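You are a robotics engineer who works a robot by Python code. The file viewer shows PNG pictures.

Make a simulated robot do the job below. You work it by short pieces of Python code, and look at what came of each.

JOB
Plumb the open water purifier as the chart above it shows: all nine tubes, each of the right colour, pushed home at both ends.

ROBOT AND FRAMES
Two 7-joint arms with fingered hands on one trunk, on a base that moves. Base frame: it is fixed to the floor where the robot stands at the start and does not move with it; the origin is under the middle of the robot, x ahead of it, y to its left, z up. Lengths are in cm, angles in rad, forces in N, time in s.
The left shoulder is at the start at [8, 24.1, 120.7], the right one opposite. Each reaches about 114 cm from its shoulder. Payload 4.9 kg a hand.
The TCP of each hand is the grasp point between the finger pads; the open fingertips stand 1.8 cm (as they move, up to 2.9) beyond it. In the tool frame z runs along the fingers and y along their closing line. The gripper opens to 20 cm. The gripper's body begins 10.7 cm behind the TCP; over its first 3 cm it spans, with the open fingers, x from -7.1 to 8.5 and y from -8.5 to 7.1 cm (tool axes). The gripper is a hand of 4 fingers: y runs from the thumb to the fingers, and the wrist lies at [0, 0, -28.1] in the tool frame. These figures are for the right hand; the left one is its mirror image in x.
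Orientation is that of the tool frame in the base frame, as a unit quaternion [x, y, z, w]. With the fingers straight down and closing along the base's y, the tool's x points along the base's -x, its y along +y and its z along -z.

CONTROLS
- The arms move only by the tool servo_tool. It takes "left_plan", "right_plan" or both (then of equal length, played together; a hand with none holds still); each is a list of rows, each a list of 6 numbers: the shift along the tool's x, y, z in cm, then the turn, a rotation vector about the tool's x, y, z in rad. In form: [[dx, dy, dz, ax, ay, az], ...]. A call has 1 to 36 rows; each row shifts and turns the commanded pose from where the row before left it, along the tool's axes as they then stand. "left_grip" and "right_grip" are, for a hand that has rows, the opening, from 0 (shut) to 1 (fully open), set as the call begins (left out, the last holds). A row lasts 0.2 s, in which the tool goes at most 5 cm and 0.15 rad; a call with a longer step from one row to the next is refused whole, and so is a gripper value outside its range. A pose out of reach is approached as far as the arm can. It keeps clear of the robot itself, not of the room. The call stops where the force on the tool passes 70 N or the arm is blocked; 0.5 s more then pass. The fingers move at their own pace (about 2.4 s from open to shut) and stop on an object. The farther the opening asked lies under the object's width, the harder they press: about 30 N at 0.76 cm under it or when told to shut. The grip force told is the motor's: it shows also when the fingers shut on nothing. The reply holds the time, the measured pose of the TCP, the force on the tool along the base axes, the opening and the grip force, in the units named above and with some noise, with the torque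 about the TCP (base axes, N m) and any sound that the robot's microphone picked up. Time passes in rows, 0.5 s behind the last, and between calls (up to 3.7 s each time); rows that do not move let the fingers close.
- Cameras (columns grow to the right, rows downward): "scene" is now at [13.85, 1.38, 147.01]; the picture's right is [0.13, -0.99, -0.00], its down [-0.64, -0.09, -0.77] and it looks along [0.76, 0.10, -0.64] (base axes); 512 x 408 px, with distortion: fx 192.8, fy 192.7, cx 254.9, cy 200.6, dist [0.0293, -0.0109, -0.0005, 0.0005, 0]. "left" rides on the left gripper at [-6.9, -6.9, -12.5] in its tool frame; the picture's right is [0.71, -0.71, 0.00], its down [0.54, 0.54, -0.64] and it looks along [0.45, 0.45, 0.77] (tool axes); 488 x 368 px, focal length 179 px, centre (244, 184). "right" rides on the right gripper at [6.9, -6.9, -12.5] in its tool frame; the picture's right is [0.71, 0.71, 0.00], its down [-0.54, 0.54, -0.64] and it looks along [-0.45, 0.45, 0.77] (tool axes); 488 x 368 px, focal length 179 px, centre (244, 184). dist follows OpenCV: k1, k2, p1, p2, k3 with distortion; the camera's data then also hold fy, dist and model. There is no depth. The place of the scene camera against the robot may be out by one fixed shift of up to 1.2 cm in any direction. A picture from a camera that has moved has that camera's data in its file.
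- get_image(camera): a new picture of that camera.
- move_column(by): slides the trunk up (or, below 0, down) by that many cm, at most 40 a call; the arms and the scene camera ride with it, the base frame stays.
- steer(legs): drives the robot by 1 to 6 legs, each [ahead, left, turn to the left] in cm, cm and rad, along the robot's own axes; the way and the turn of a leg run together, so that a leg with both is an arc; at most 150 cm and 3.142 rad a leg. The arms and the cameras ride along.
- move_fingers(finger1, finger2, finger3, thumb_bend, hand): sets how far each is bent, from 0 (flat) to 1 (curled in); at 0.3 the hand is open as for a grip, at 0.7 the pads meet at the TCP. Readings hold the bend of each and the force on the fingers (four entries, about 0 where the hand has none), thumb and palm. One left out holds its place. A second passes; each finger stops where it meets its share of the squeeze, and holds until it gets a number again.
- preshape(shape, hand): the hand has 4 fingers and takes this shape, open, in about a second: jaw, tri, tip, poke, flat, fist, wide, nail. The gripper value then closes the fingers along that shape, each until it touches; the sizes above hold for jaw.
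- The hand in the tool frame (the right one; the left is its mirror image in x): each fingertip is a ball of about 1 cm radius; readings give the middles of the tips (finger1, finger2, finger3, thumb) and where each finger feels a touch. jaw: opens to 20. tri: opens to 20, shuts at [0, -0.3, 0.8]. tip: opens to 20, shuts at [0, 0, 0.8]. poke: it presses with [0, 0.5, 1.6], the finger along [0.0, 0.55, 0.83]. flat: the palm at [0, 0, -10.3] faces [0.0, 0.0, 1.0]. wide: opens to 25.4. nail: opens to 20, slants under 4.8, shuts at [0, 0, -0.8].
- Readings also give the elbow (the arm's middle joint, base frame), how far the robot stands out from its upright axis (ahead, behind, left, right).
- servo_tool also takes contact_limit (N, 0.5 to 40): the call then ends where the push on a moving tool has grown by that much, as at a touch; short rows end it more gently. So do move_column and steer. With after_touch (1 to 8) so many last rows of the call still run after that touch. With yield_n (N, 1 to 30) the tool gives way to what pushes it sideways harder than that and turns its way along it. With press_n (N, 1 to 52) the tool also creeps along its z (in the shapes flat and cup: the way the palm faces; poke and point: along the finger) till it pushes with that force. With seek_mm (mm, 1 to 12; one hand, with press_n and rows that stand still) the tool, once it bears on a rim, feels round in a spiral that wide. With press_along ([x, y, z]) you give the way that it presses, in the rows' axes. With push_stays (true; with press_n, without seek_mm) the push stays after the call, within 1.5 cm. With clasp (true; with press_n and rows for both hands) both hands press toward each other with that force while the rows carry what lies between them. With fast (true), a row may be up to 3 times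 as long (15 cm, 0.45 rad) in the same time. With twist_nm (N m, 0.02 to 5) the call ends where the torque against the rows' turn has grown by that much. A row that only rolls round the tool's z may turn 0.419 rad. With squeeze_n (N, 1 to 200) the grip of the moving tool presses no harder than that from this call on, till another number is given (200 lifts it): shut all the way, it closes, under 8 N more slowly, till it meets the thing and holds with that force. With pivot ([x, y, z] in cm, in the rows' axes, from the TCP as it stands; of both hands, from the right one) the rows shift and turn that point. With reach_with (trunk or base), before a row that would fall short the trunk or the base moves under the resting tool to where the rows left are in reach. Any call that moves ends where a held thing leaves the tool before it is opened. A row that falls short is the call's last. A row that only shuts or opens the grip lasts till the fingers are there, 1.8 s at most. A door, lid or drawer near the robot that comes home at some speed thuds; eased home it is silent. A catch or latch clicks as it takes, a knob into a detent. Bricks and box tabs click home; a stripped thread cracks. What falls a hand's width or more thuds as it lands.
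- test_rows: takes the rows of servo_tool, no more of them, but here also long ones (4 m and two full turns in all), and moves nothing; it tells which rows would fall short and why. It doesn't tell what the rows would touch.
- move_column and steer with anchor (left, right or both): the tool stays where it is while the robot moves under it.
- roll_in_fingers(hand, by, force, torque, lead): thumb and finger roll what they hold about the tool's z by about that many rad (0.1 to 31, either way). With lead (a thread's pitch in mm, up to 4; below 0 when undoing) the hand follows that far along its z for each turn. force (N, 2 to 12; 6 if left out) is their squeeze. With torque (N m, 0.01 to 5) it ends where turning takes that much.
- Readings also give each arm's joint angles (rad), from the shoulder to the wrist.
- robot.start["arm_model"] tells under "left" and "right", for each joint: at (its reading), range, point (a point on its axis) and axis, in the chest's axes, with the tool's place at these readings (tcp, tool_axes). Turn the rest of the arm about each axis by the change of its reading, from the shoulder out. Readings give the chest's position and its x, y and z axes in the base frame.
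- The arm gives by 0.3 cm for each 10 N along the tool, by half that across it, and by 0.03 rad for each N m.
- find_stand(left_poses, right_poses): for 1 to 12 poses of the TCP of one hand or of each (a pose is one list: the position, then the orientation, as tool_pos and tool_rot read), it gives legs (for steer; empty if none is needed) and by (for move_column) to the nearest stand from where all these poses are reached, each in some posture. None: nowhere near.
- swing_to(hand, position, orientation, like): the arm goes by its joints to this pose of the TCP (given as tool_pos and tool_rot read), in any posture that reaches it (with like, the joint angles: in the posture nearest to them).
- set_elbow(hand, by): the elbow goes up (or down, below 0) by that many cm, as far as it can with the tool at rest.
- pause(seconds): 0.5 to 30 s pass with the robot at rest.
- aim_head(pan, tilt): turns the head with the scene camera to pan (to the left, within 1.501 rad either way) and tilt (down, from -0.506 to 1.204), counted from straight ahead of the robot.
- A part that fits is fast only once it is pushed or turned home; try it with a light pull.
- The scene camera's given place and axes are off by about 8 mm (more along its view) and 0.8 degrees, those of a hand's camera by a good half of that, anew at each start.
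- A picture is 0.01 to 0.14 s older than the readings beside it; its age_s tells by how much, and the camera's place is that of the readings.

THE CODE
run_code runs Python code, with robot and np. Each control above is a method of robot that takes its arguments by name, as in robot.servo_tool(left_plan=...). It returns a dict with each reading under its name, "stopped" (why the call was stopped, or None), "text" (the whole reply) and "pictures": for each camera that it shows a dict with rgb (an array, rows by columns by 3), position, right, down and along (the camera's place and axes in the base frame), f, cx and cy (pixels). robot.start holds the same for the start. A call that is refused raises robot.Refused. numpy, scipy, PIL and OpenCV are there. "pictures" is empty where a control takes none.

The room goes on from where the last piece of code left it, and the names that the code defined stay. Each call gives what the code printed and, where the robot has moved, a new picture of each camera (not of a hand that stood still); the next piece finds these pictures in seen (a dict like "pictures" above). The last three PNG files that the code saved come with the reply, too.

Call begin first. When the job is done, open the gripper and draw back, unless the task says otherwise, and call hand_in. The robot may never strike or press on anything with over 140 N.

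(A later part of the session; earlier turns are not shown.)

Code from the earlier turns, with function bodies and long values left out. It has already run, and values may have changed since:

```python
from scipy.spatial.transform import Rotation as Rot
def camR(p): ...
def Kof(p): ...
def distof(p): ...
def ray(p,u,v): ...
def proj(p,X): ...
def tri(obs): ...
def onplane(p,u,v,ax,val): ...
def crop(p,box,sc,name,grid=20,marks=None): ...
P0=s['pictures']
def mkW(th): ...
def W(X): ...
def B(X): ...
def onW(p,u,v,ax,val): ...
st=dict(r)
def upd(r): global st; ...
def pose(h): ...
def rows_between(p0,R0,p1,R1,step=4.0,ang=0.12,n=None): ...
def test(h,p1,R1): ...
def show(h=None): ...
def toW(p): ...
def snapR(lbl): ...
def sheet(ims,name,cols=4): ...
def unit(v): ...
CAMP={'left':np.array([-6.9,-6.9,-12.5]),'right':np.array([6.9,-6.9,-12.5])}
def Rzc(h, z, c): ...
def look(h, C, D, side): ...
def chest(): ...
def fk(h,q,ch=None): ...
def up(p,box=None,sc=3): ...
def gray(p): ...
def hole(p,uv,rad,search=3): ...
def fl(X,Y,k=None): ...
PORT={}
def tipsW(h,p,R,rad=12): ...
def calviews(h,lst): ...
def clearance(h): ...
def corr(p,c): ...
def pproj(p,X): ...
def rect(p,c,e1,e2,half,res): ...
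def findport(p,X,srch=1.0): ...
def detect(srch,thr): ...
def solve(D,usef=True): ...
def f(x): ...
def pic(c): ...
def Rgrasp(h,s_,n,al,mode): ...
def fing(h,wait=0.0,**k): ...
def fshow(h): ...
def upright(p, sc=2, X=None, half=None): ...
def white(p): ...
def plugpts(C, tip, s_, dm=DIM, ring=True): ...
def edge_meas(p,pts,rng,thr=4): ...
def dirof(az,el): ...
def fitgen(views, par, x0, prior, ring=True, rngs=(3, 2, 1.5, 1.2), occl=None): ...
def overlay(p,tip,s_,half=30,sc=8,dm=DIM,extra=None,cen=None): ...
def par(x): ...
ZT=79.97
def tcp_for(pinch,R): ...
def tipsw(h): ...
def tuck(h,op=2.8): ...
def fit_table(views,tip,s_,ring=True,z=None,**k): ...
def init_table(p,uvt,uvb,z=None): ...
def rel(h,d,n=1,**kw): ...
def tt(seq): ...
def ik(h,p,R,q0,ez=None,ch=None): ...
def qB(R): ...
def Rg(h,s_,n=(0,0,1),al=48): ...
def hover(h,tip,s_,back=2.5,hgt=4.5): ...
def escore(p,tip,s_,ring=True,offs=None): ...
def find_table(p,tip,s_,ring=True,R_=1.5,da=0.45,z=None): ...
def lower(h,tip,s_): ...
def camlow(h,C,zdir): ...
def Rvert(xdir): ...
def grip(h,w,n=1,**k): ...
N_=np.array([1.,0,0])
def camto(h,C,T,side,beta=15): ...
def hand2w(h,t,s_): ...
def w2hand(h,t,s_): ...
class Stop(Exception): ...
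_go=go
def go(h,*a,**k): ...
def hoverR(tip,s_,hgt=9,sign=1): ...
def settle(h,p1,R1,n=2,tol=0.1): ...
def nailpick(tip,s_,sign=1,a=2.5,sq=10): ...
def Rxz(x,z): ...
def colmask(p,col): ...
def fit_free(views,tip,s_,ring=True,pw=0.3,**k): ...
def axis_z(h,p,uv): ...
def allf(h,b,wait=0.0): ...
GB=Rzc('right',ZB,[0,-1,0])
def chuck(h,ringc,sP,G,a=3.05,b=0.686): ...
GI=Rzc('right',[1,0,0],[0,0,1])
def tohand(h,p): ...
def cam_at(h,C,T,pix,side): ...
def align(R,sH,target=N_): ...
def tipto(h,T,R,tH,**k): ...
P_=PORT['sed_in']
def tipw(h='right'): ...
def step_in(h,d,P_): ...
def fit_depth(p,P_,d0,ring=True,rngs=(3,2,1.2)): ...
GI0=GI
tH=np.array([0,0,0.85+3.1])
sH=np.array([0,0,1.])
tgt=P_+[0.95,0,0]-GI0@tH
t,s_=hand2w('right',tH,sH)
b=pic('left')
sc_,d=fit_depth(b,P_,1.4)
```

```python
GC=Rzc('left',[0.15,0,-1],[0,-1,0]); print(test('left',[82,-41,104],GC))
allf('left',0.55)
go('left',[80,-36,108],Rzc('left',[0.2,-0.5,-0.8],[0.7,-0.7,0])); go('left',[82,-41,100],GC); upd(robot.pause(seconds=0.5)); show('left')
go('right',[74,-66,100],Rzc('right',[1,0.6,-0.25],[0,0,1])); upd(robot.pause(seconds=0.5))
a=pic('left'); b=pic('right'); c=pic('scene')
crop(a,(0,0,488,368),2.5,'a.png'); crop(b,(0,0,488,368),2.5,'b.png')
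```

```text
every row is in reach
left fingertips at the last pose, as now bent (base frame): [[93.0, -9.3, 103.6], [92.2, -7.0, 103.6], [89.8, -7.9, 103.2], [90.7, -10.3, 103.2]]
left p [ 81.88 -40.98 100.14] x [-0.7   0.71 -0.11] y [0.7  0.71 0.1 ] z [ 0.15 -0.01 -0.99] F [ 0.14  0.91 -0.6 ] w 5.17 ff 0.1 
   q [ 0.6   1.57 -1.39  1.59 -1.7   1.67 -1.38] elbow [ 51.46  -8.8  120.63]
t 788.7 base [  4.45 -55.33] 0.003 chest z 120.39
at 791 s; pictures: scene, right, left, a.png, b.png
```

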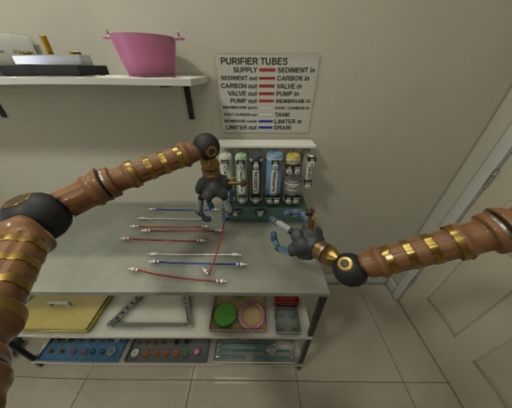

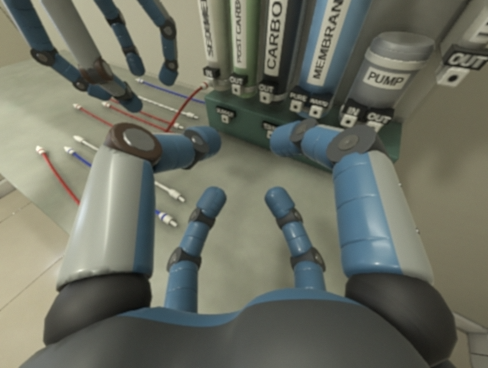

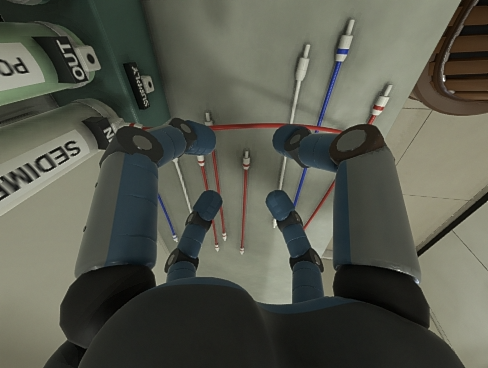

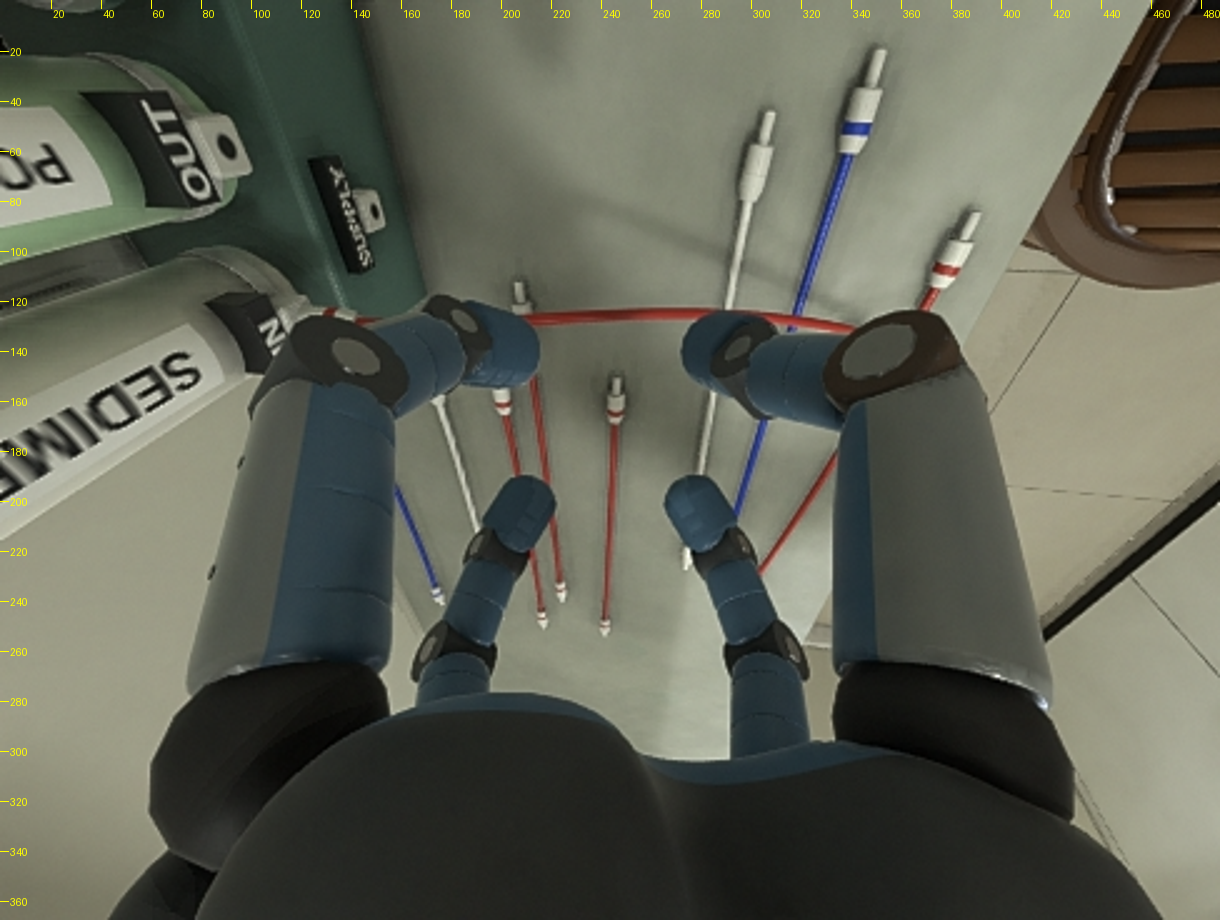

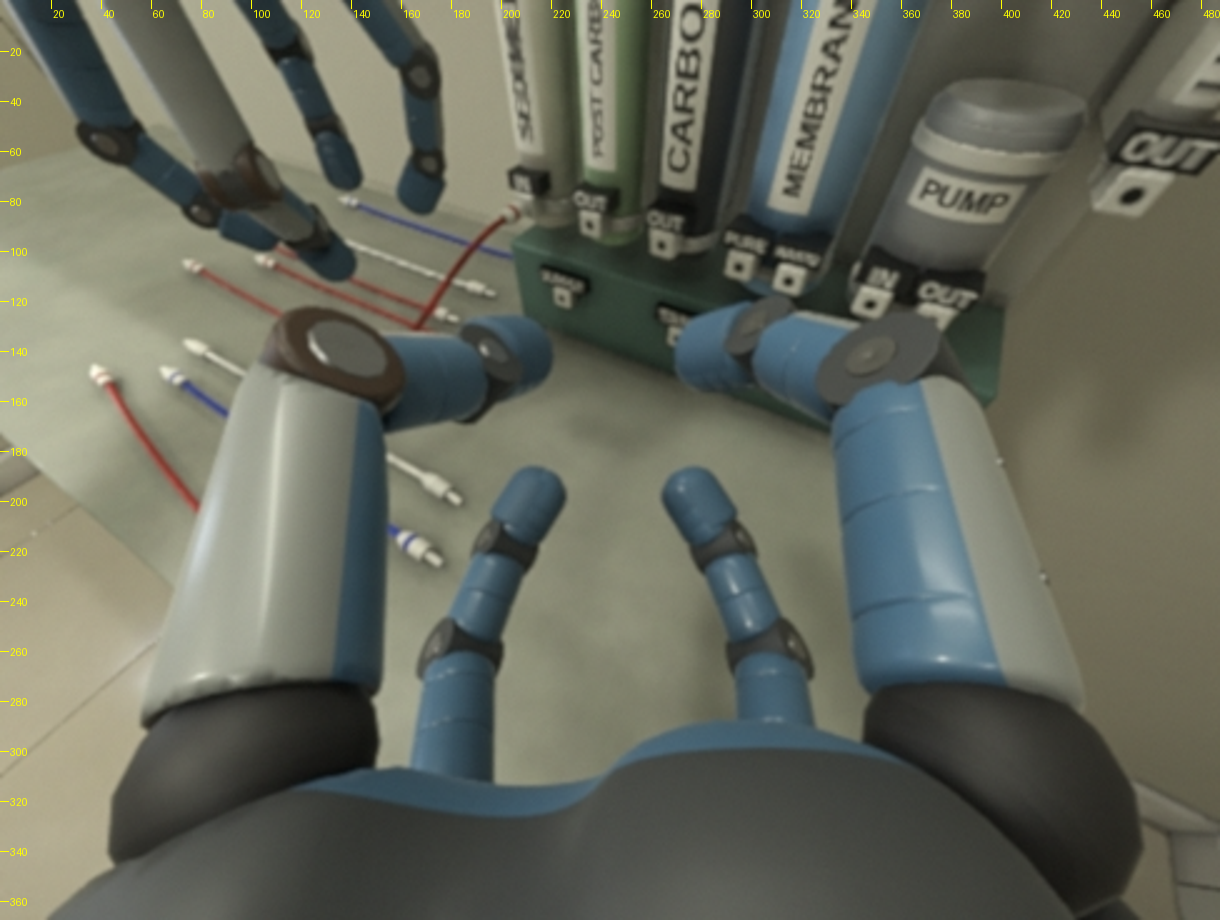

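```python
def curve_tri(pa,poly,pb,pts):
    poly=np.array(poly,float); dense=np.concatenate([np.linspace(poly[i],poly[i+1],40) for i in range(len(poly)-1)]); out=[]
    for uv in pts:
        best=min(((np.abs(np.array(tri([(pa,*q),(pb,*uv)])[1])).sum(),tuple(q)) for q in dense[::2]))
        out.append(tri([(pa,*best[1]),(pb,*uv)])[0])
    return np.array(out)
print(curve_tri(a,[(140,127),(210,127.5),(260,125),(300,126.5),(340,131)],b,[(167,129),(173,118),(180,107),(190,95)]))
TUB={'white_near':init_table(a,(307,44),(301,70)),'blue_near':init_table(a,(351.5,19),(342,52)),'red_near':init_table(a,(390,84),(378,108)),'red3':init_table(a,(207,112),(213,160)),'red2':init_table(a,(246,150),(245.5,164))}
for k,v in TUB.items(): print(k,v)
```

```text
[[ 83.65 -42.09  90.23]
 [ 85.65 -42.43  91.7 ]
 [ 87.94 -42.73  92.99]
 [ 90.92 -43.09  94.19]]
white_near (array([ 75.9 , -50.25,  80.65]), array([-0.07, -1.  ,  0.  ]))
blue_near (array([ 71.03, -52.73,  80.65]), array([-0.01, -1.  ,  0.  ]))
red_near (array([ 63.18, -45.7 ,  80.65]), array([-0.04, -1.  ,  0.  ]))
red3 (array([ 91.44, -40.43,  80.65]), array([-0.01, -1.  ,  0.  ]))
red2 (array([ 84.24, -33.23,  80.65]), array([-0.03, -1.  ,  0.  ]))
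at 791 s; pictures: none, as the robot has not moved
```

```python
go('right',[66,-68,104],GB)
go('left',[83,-42,87.3],GC,step=1.5); allf('left',0.697,0.5); fshow('left'); a=pic('left')
go('left',[82,-42.5,101],GC,step=1.2); upd(robot.pause(seconds=3)); fshow('left'); b=pic('left'); c=pic('scene')
sheet([crop(a,(140,80,380,260),3,None),crop(c,(170,160,290,290),5,None)],'a.png',2)
```

```text
[0.59, 0.59, 0.59, 0.67] [[-3.45, 0.02, 1.19], [0.0, 3.44, 1.19], [3.47, 0.0, 1.13], [-0.05, -2.24, 1.09]] [0.0, 0.0, 0.0, 0.1, 0.0, 0.0] 2.53 {}
[0.68, 0.68, 0.68, 0.69] [[-1.41, -0.04, 0.92], [0.0, 1.26, 0.98], [1.32, 0.03, 0.83], [0.03, -1.25, 0.8]] [0.0, 0.0, 0.0, 0.0, 0.0, 0.0] 0.32 {}
at 807 s; pictures: scene, right, left, a.png
```

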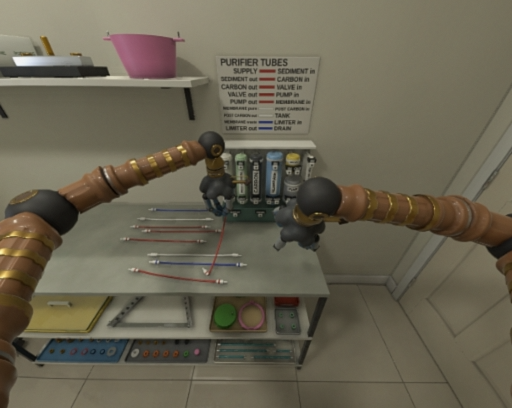

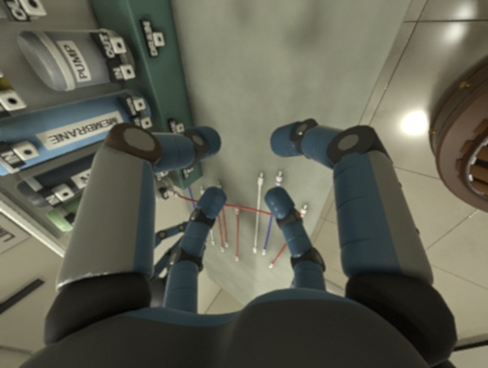

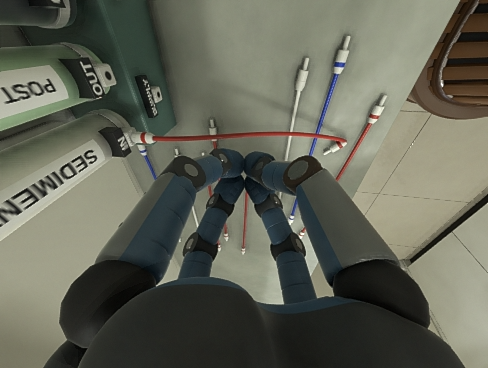

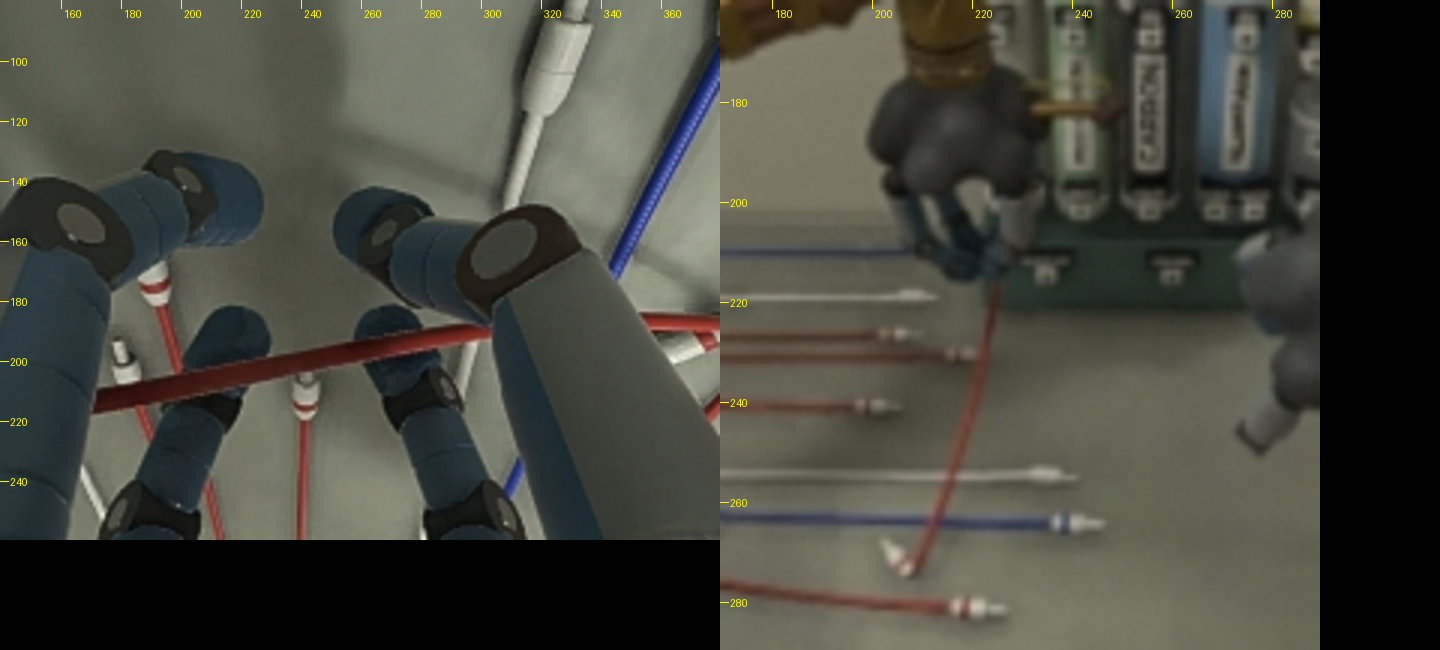

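```python
def radii(h): return np.array([np.hypot(t[0],t[1]) for t in st[h+'_fingertips']])
grip('left',7.5,3,squeeze_n=30)
go('left',[83,-42,87.3],GC,step=1.5); grip('left',0.9,5); allf('left',0.697,0.5); print(radii('left'))
if radii('left').max()<1.4:
    go('left',[82,-42.5,101],GC,step=1.2); upd(robot.pause(seconds=3)); fshow('left'); b=pic('left'); c=pic('scene')
    crop(c,(170,160,290,290),5,'a.png')
```

```text
[1.28 1.3  1.33 1.36]
[0.67, 0.67, 0.69, 0.69] [[-1.46, -0.06, 0.89], [-0.01, 1.49, 0.98], [1.18, 0.15, 0.94], [-0.01, -1.36, 0.79]] [0.0, 0.0, 0.1, 0.1, 0.0, 0.0] 0.48 {}
at 820 s; pictures: scene, a.png
```

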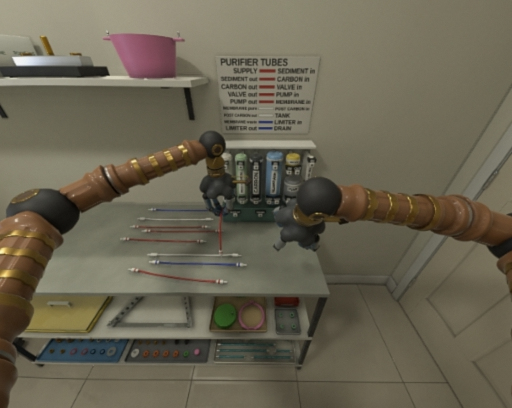

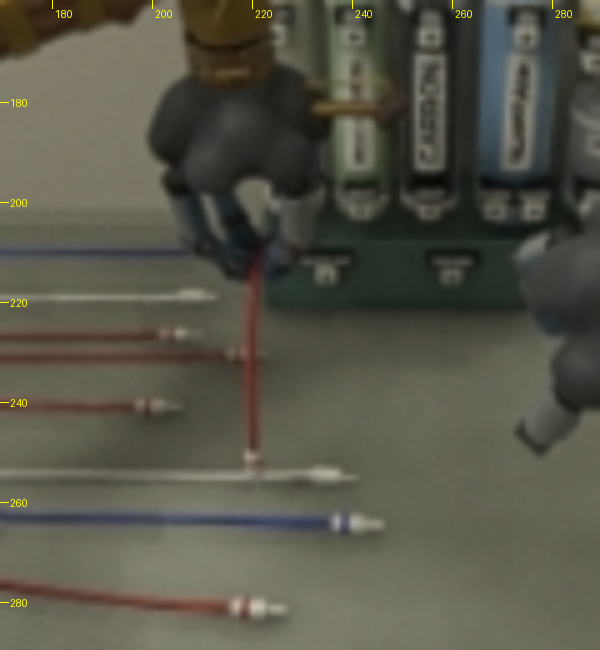

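```python
X=onplane(c,220,252,1,-42.5); print(X)
X=np.array([72,-42.5,87.]); 
go('right',[62,-52,96],GB,grip=0.6); go('right',X+[-7,0,3],GB); upd(robot.pause(seconds=0.5)); show('right')
a=pic('left'); b=pic('right')
sheet([crop(a,(230,60,410,240),4,None,marks=pproj(a,X)),crop(b,(130,70,310,250),4,None,marks=pproj(b,X))],'b.png',2)
```

```text
[ 65.97 -42.5   92.46]
right p [ 65.12 -42.66  89.95] x [-0.6  -0.71 -0.38] y [-0.59  0.71 -0.38] z [ 0.54  0.   -0.84] F [-0.11  0.26  0.2 ] w 11.96 ff 0.1 
   q [ 0.18  1.5  -1.68  2.03  0.9  -1.67 -0.51] elbow [ 57.29 -83.31 116.92]
t 824.4 base [  4.45 -55.33] 0.003 chest z 120.73
at 824 s; pictures: scene, right, b.png
```

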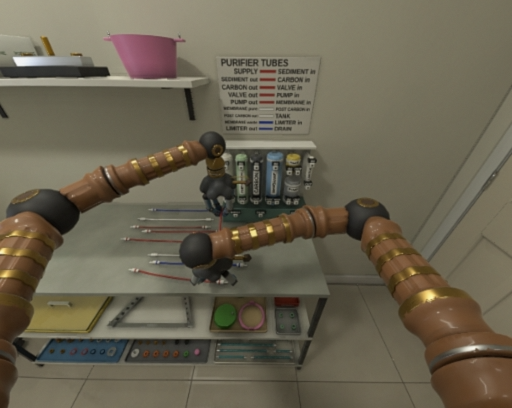

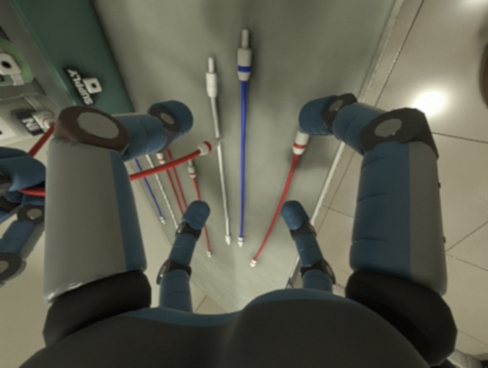

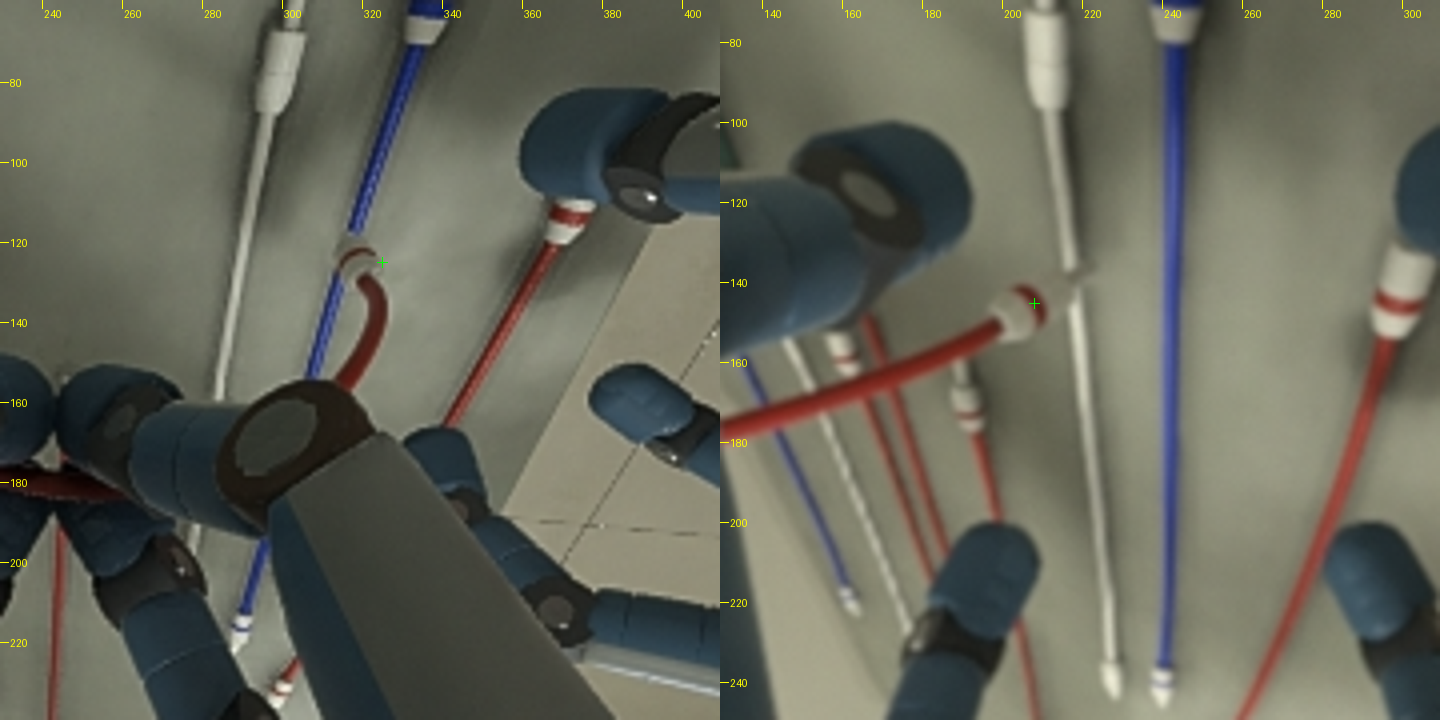

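```python
ringc,e=tri([(a,319,125),(b,205,146)]); rear,e2=tri([(a,321,129),(b,199.5,150)]); print(ringc,e,rear,e2,unit(ringc-rear))
p0,p1=chuck('right',ringc,unit([-0.1,0,-1.]),GB,a=3.15)
sheet([crop(p,(200,130,290,220),7,None) for p in (p0,p1)],'a.png',2)
if min(st['right_finger forces'][i] for i in(0,1,2,4))>2:
    grip('left',6,3); go('left',d=[-1,2,12],step=2); go('left',d=[-6,18,2]); fshow('right')
```

```text
[ 72.75 -42.24  86.76] [array([0.1, 0.8]), array([-0., -1.])] [ 72.64 -42.17  87.82] [array([0. , 0.3]), array([-0. , -0.4])] [ 0.1  -0.07 -0.99]
[0.68, 0.68, 0.68, 0.67] [[1.52, 0.05, 0.81], [-0.01, 1.66, 0.79], [-1.5, -0.05, 0.84], [0.08, -1.36, 0.67]] [5.4, 4.1, 4.0, 0.1, 4.1, 0.1] 0.55 {'right_touch': [[0.88, 0.12, 0.89], [0.09, 0.74, 0.8], [-0.7, 0.03, 0.62], [-0.01, -0.7, 0.51]]}
[0.68, 0.68, 0.68, 0.67] [[1.52, 0.05, 0.81], [-0.01, 1.66, 0.79], [-1.53, 0.06, 0.8], [0.08, -1.36, 0.67]] [5.1, 4.2, 3.7, 0.0, 4.0, 0.0] 0.55 {'right_touch': [[0.8, 0.08, 0.81], [0.16, 0.81, 0.9], [-0.76, 0.03, 0.63], [-0.02, -0.73, 0.64]]}
at 837 s; pictures: scene, right, left, a.png
```

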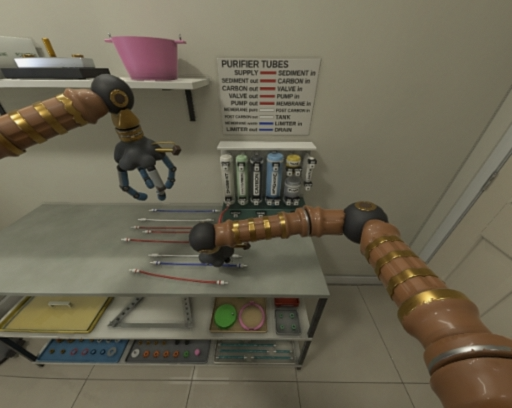

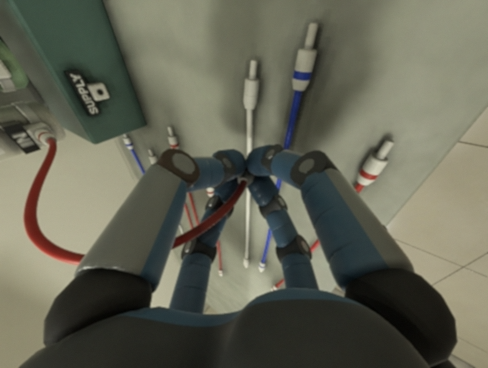

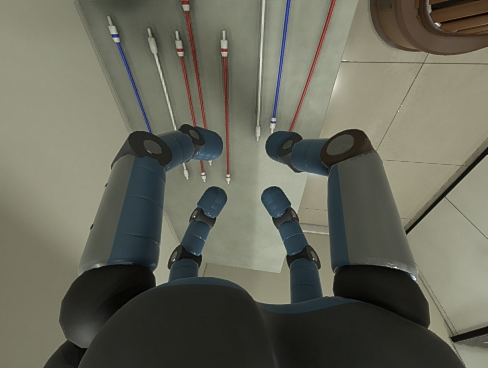

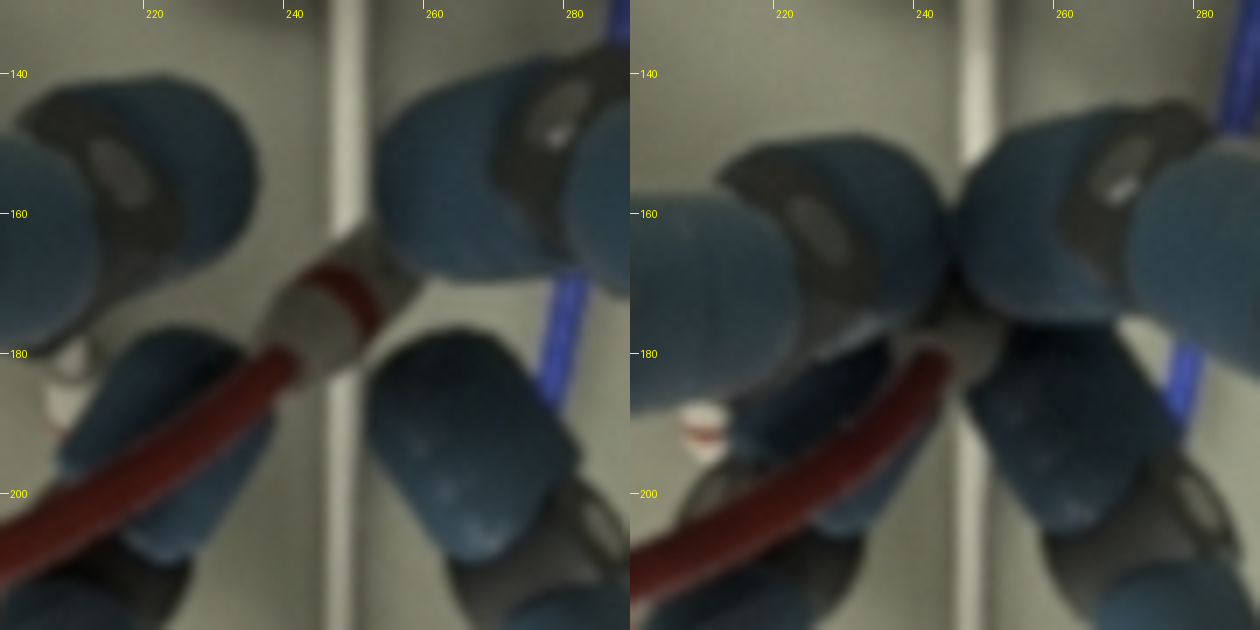

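```python
go('right',[76,-46,93],Rzc('right',[1,0.2,-0.6],[0,-1,1]),step=2,ang=0.1)
go('right',[80,-47,94],Rzc('right',[1,0,-0.1],[0,0,1]),step=2,ang=0.1); fshow('right')
grip('left',1.0,1)
pL,RL=cam_at('left',[88,-20,93],[84,-47,94],(244,90),[0,0,-1]); go('left',pL+[-3,8,4],RL); go('left',pL,RL,step=2); upd(robot.pause(seconds=0.5))
HV=[tohand('right',pic('left'))]
go('right',[82,-46,94],Rzc('right',[1,1.1,-0.1],[0,0,1]),step=2,ang=0.1); upd(robot.pause(seconds=0.7)); HV.append(tohand('right',pic('left'))); show(); fshow('right')
TH1=np.array([0.35,0.40,3.85]); SH1=unit([0.105,0.12,0.99])
sheet([overlay(p,TH1,SH1,half=25,sc=14) for p in HV],'a.png',2)
```

```text
[0.68, 0.68, 0.68, 0.67] [[1.52, 0.05, 0.81], [-0.01, 1.66, 0.79], [-1.53, 0.06, 0.8], [0.08, -1.36, 0.67]] [5.1, 4.2, 3.8, 0.0, 4.0, 0.1] 0.58 {'right_touch': [[0.76, 0.12, 0.93], [0.12, 0.79, 0.9], [-0.7, 0.14, 0.6], [0.04, -0.58, 0.58]]}
low arm clearance -1.1009258846545862 [ 49.7  -10.26 133.53]
low arm clearance -1.8006607498159313 [ 52.25 -18.13 136.83]
low arm clearance -1.488741420213036 [ 51.81 -17.72 136.72]
go: off by [-4.86  1.66  5.94] 1.798
low arm clearance -1.1520137127303607 [ 51.88 -17.73 136.21]
low arm clearance -0.8031684619710582 [ 51.7  -17.42 136.21]
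go: off by [-7.93  9.26  9.63] 1.753
left p [ 78.02 -24.69 110.03] x [-0.75 -0.2   0.64] y [-0.34  0.93 -0.11] z [-0.57 -0.3  -0.76] F [-0.57 -0.1  -0.3 ] w 0.91 ff 0.0 
   q [ 0.38  2.02 -2.55  0.74 -0.19  1.99 -1.2 ] elbow [ 51.98 -17.83 136.52]
right p [ 81.83 -46.03  93.94] x [ 0.56 -0.44  0.7 ] y [ 0.49 -0.51 -0.71] z [ 0.67  0.74 -0.07] F [-0.15  0.17  0.1 ] w 0.57 ff 8.4 
   q [ 0.5   1.67 -2.24  1.9  -0.83 -0.8  -1.44] elbow [ 53.39 -97.91 121.93]
t 857.2 base [  4.45 -55.33] 0.003 chest z 120.11
[0.68, 0.68, 0.68, 0.67] [[1.52, 0.05, 0.81], [-0.01, 1.66, 0.79], [-1.53, 0.06, 0.8], [0.08, -1.36, 0.67]] [4.8, 4.3, 3.6, 0.1, 3.8, 0.1] 0.57 {'right_touch': [[0.86, 0.15, 0.87], [0.09, 0.76, 0.92], [-0.72, 0.18, 0.66], [-0.01, -0.62, 0.67]]}
at 857 s; pictures: scene, right, left, a.png
```

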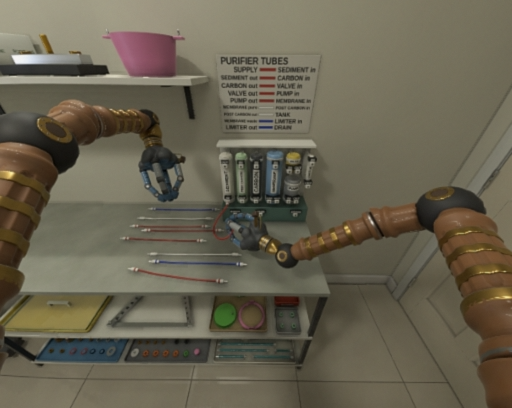

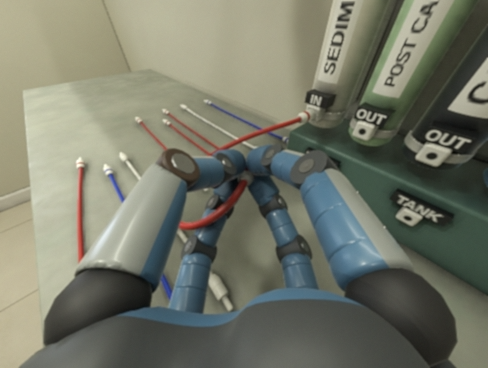

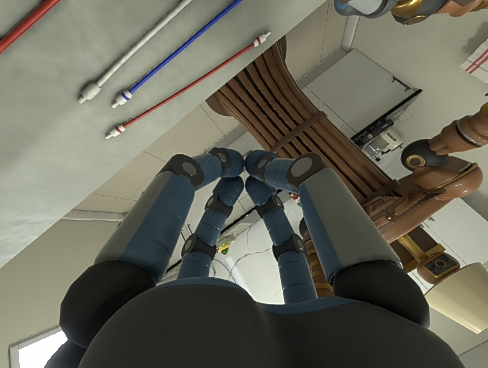

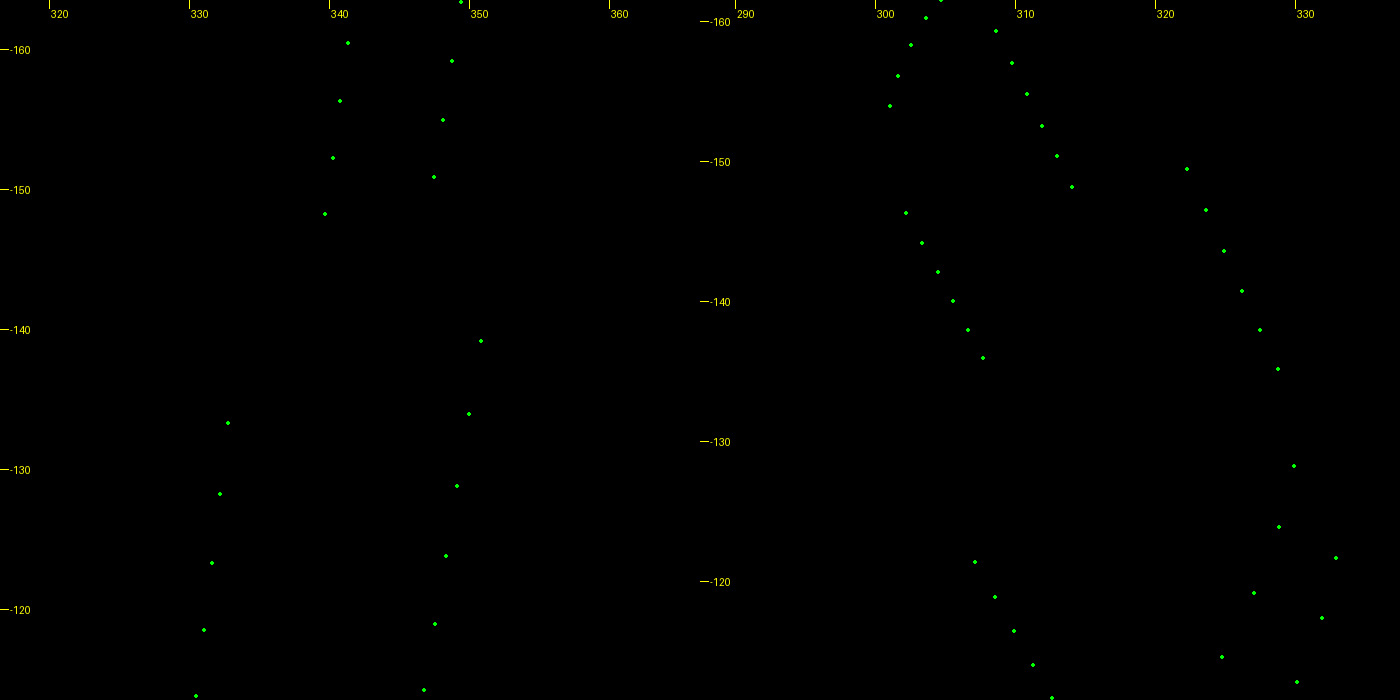

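```python
c=pic('scene'); print('shelf corner',tri([(toW(P0['scene']),293.5,51),(c,207.5,78)]), 'wrist',fk('left',st['left_joint angles'])[2][5])
_go('left',d=[-12,4,-3]); show('left')
BOXES={'table':([59,-83.5,0],[120,80,ZT]),'shelf':([93,-38,136],[120,70,170]),'pur':([97.7,-82,80],[120,-38.5,118.5]),'wall':([115,-200,0],[200,200,300])}
def spheres(h,p,R,q=None,rad=None):
    rad=radii(h) if rad is None else rad; S=[]
    for t,r_ in zip(st[h+'_fingertips'],rad):
        e=unit([t[0],t[1],0]) if np.hypot(t[0],t[1])>0.3 else np.zeros(3)
        S+=[(np.array(t),1.2),(e*max(6.3,0.55*r_+4.5)+[0,0,-4.6],1.2),(e*5.0+[0,0,-12],2.2)]
    S+=[(CAMP[h]+[0,0,-1],2.3),(np.array([0,0,-14.]),5.0),(np.array([0,0,-21.]),4.2),(np.array([0,0,-28.1]),5.2)]
    S=[(p+R@x,r_) for x,r_ in S]
    if q is not None:
        P=fk(h,q)[2]; S+=[(P[3]+(P[5]-P[3])*t,7-2.5*t) for t in np.linspace(0,0.85,7)]
    return S
def clear_of(h,S,other=True):
    C=np.array([s_[0] for s_ in S]); r_=np.array([s_[1] for s_ in S]); out={}
    for k,(lo,hi) in BOXES.items():
        out[k]=(np.linalg.norm(np.maximum(0,np.maximum(np.array(lo)-C,C-np.array(hi))),axis=1)-r_).min()
    if other:
        o='left' if h=='right' else 'right'; S2=spheres(o,*pose(o),st[o+'_joint angles']); C2=np.array([s_[0] for s_ in S2]); r2=np.array([s_[1] for s_ in S2])
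        out['hand']=(np.linalg.norm(C[:,None]-C2[None],axis=2)-r_[:,None]-r2[None]).min()
    return out
def clearance(h):
    return min(clear_of(h,spheres(h,*pose(h),st[h+'_joint angles'])[-10:],False).values())+3
def plan(h,p1,R1,q1=None,step=4.0,ang=0.12):
    p0,R0=pose(h); q0=np.array(st[h+'_joint angles']); p1=np.array(p1,float); ez=W(st[h+'_elbow'])[2]
    cands=[]
    for k in ((0,) if q1 is not None else (0,-2.5,2.5)):
        qs=np.array(q1,float) if q1 is not None else q0+[0,0,0,0,0,0,k]
        q,e,el=ik(h,p1,R1,qs,ez=max(ez,108))
        if e<0.02 and (q[5]*q0[5]>0 or q1 is not None): cands.append((np.abs(q-q0).sum(),tuple(q)))
    if not cands: raise Stop('no IK in this posture')
    q=np.array(min(cands)[1]); 
    M=24; Rs=[fk(h,q0+(q-q0)*t)[1] for t in np.linspace(0,1,M+1)]
    dR=Rot.from_matrix(Rs[0].T@R0).as_rotvec(); Rs=[Rs[i]@Rot.from_rotvec(dR*(1-i/M)).as_matrix() for i in range(M+1)]; Rs[-1]=R1
    tot=sum(np.linalg.norm(Rot.from_matrix(Rs[i].T@Rs[i+1]).as_rotvec()) for i in range(M))
    direct=np.linalg.norm(Rot.from_matrix(R0.T@R1).as_rotvec())
    from scipy.spatial.transform import Slerp
    sl=Slerp([0,1],Rot.from_matrix([R0,R1])) if (direct<1.6 and tot<2.2) else Slerp(np.linspace(0,1,M+1),Rot.from_matrix(Rs))
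    n=max(1,int(np.ceil(max(np.linalg.norm(p1-p0)/step,(direct if (direct<1.6 and tot<2.2) else tot*1.15)/ang))))
    return [(p0+(p1-p0)*i/n,sl(i/n).as_matrix()) for i in range(n+1)],q
def mv(h,p1=None,R1=None,d=None,q1=None,step=4.0,ang=0.11,grip=None,margin=1.5,dry=False):
    p0,R0=pose(h); p1=p0+np.array(d,float) if d is not None else (p0 if p1 is None else np.array(p1,float)); R1=R0 if R1 is None else R1
    path,q=plan(h,p1,R1,q1,step,ang); c0=clear_of(h,spheres(h,p0,R0)); worst={}
    for p,R in path[1:]:
        for k,v in clear_of(h,spheres(h,p,R)).items(): worst[k]=min(worst.get(k,99),v)
    bad={k:round(v,1) for k,v in worst.items() if v<min(margin,c0[k]-0.1)}
    rows=[rows_between(*path[i],*path[i+1],n=1)[0] for i in range(len(path)-1)]
    short=None
    if len(rows)<=36:
        t=robot.test_rows(**{h+'_plan':rows})['text']
        if not t.startswith('every row'): short=t.split('\n')[0]
    if dry: print(q,{k:round(v,1) for k,v in worst.items()},short); return
    if bad or short: raise Stop(f'{h} plan refused: {bad} {short} q={q}')
    nch=int(np.ceil(len(rows)/12)); cs=int(np.ceil(len(rows)/nch))
    for i in range(0,len(rows),cs):
        a={h+'_plan':rows[i:i+cs]}
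        if grip is not None: a[h+'_grip']=grip/20
        r=upd(robot.servo_tool(**a))
        if r['stopped']: raise Stop(r['stopped'])
        pe,Re=path[min(i+cs,len(rows))]; p,R=pose(h)
        if np.linalg.norm(p-pe)>1.5 or np.linalg.norm(Rot.from_matrix(R.T@Re).as_rotvec())>0.08: raise Stop(f'{h} fell short {p-pe}')
        if clearance(h)<4: raise Stop(f'{h} arm near furniture {clear_of(h,spheres(h,*pose(h),st[h+"_joint angles"]))}')
mv('left',[72,-22,108],GC,dry=True)
```

```text
shelf corner (array([ 98.36, -38.66, 143.46]), [array([ 0.1, -1.4]), array([0.1, 1.4])]) wrist [ 93.5  -16.32 131.9 ]
left p [ 66.02 -20.6  106.97] x [-0.74 -0.2   0.64] y [-0.35  0.93 -0.11] z [-0.57 -0.3  -0.76] F [-0.99  0.49 -0.1 ] w 0.91 ff 0.1 
   q [ 0.82  2.08 -2.1   1.36 -0.45  1.75 -1.  ] elbow [ 42.12  -4.42 140.24]
t 859.1 base [  4.45 -55.33] 0.003 chest z 120.01
[ 1.09  2.05 -1.6   1.86 -1.22  1.31 -1.61] {'table': np.float64(24.4), 'shelf': np.float64(7.8), 'pur': np.float64(19.3), 'wall': np.float64(28.1), 'hand': np.float64(22.0)} None
at 859 s; pictures: scene, left
```

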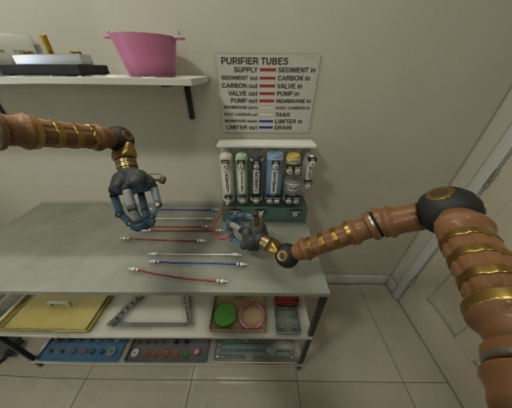

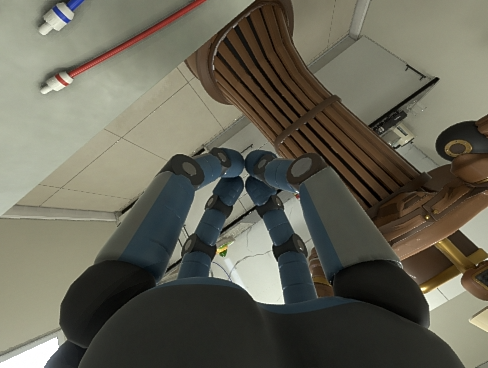

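```python
BOXES['shelf']=([94,-40,139.5],[120,70,170])
pL,RL=cam_at('left',[88,-20,93],[84,-47,94],(244,90),[0,0,-1])
mv('left',[68,-24,104],GC); mv('left',[74,-26,102],RL); show('left')
mv('left',pL,RL,step=2); upd(robot.pause(seconds=0.5)); HV=[tohand('right',pic('left'))]
mv('right',[81,-47,94],Rzc('right',[1,0,-0.1],[0,0,1]),step=2); upd(robot.pause(seconds=0.7)); HV.append(tohand('right',pic('left'))); show(); fshow('right')
sheet([overlay(p,TH1,SH1,half=25,sc=14) for p in HV],'a.png',2)
```

```text
left p [ 73.92 -26.1  101.99] x [ 0.68 -0.23  0.69] y [-0.72 -0.03  0.7 ] z [-0.14 -0.97 -0.18] F [-0.17 -0.15 -0.4 ] w 0.91 ff 0.1 
   q [ 1.04  1.59 -1.93  1.28 -0.02  1.44  0.46] elbow [ 38.24   5.63 120.31]
t 870.9 base [  4.45 -55.33] 0.003 chest z 121.31
left p [ 86.09 -33.95 100.39] x [ 0.68 -0.23  0.69] y [-0.72 -0.02  0.7 ] z [-0.15 -0.97 -0.18] F [-0.07 -0.19  0.4 ] w 0.91 ff 0.1 
   q [ 0.67  1.5  -1.89  0.8  -0.01  1.55  0.5 ] elbow [ 49.6   -6.34 116.79]
right p [ 81.01 -46.96  93.97] x [ 0.07 -0.71  0.71] y [-0.07 -0.71 -0.7 ] z [ 1.   0.  -0.1] F [-0.58  0.44  0.3 ] w 0.54 ff 7.8 
   q [ 0.2   1.47 -2.06  1.9  -0.1  -1.72 -1.91] elbow [ 56.84 -84.25 115.01]
t 876.1 base [  4.45 -55.33] 0.003 chest z 121.4
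[0.68, 0.68, 0.68, 0.67] [[1.52, 0.05, 0.81], [-0.01, 1.66, 0.79], [-1.56, 0.11, 0.67], [0.08, -1.36, 0.67]] [4.7, 4.0, 3.6, 0.0, 3.7, 0.0] 0.54 {'right_touch': [[0.85, 0.01, 1.01], [0.04, 0.79, 0.9], [-0.68, 0.14, 0.58], [0.02, -0.69, 0.65]]}
at 876 s; pictures: scene, right, left, a.png
```

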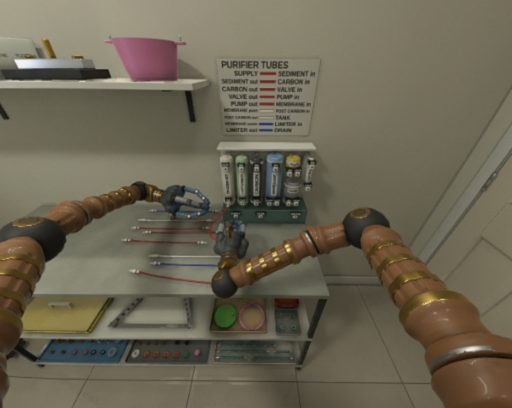

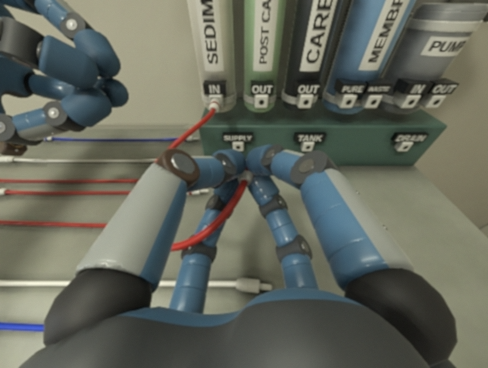

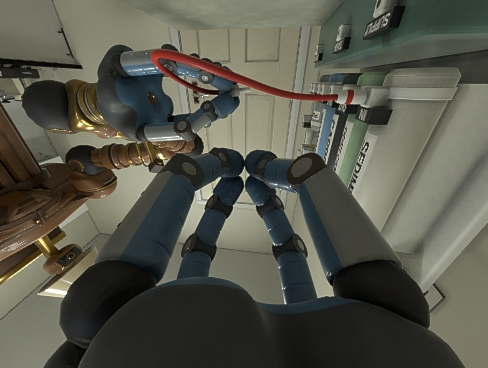

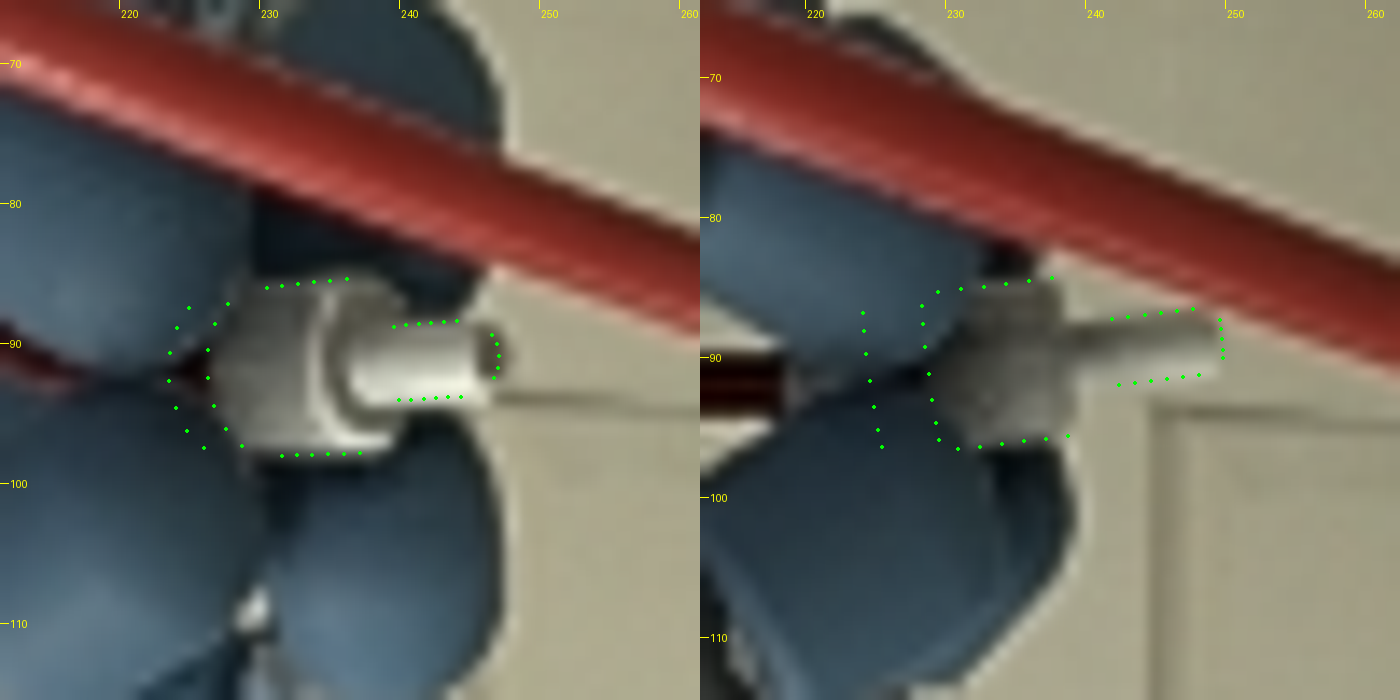

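```python
tH=np.array([0.38,0.37,3.85]); sH=unit([0.115,0.11,0.99]); P_=PORT['supply']
def Rins(pitch=0,yaw=0,roll=0):
    R=align(Rot.from_rotvec([np.radians(roll),0,0]).as_matrix()@GI,sH)
    return Rot.from_rotvec([0,0,np.radians(yaw)]).as_matrix()@Rot.from_rotvec([0,np.radians(pitch),0]).as_matrix()@R
GA_=Rins(9)
pL,RL=cam_at('left',[88,-20,90],P_,(244,90),[0,0,-1]); mv('left',pL+[-2,4,3],RL,step=2)
mv('right',P_+[-7,0,2]-GA_@tH,GA_,step=1.5,dry=True)
mv('right',P_+[-7,0,2]-GA_@tH,GA_,step=1.5); mv('right',P_+[-1.2,0,0]-GA_@tH,GA_,step=1,margin=0.3); settle('right',P_+[-1.2,0,0]-GA_@tH,GA_,tol=0.07)
mv('left',pL,RL,step=2)
upd(robot.pause(seconds=0.5)); show('right'); fshow('right'); print(clear_of('right',spheres('right',*pose('right'))))
a=pic('left'); t,s_=hand2w('right',tH,sH); print(t-P_,s_)
overlay(a,t,s_,half=26,sc=14,extra=[P_],cen=P_-[1.5,0,0]).save('a.png')
```

```text
[ 0.22  1.48 -2.14  1.73 -0.14 -1.38 -1.81] {'table': np.float64(3.4), 'shelf': np.float64(41.2), 'pur': np.float64(8.4), 'wall': np.float64(25.7), 'hand': np.float64(11.9)} None
right p [ 92.74 -45.77  86.5 ] x [ 0.23 -0.7   0.68] y [ 0.   -0.7  -0.71] z [ 0.97  0.16 -0.16] F [ 0.88 -0.23  0.  ] w 0.52 ff 8.3 
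   q [ 0.21  1.43 -2.11  1.56 -0.18 -1.24 -1.81] elbow [ 56.45 -84.76 113.18]
t 883.0 base [  4.45 -55.33] 0.003 chest z 121.4
[0.68, 0.68, 0.68, 0.67] [[1.52, 0.05, 0.81], [0.06, 1.63, 0.83], [-1.56, 0.11, 0.67], [0.08, -1.36, 0.67]] [4.7, 3.9, 3.6, 0.0, 3.6, 0.0] 0.52 {'right_touch': [[0.83, 0.02, 0.88], [0.02, 0.74, 0.89], [-0.7, 0.11, 0.7], [0.01, -0.59, 0.59]]}
{'table': np.float64(1.4564582895055793), 'shelf': np.float64(41.614770042342485), 'pur': np.float64(2.626387653457658), 'wall': np.float64(19.926387653457656), 'hand': np.float64(6.300680081592743)}
[-1.2   0.05  0.05] [ 0.99  0.   -0.16]
at 883 s; pictures: scene, right, left, a.png
```

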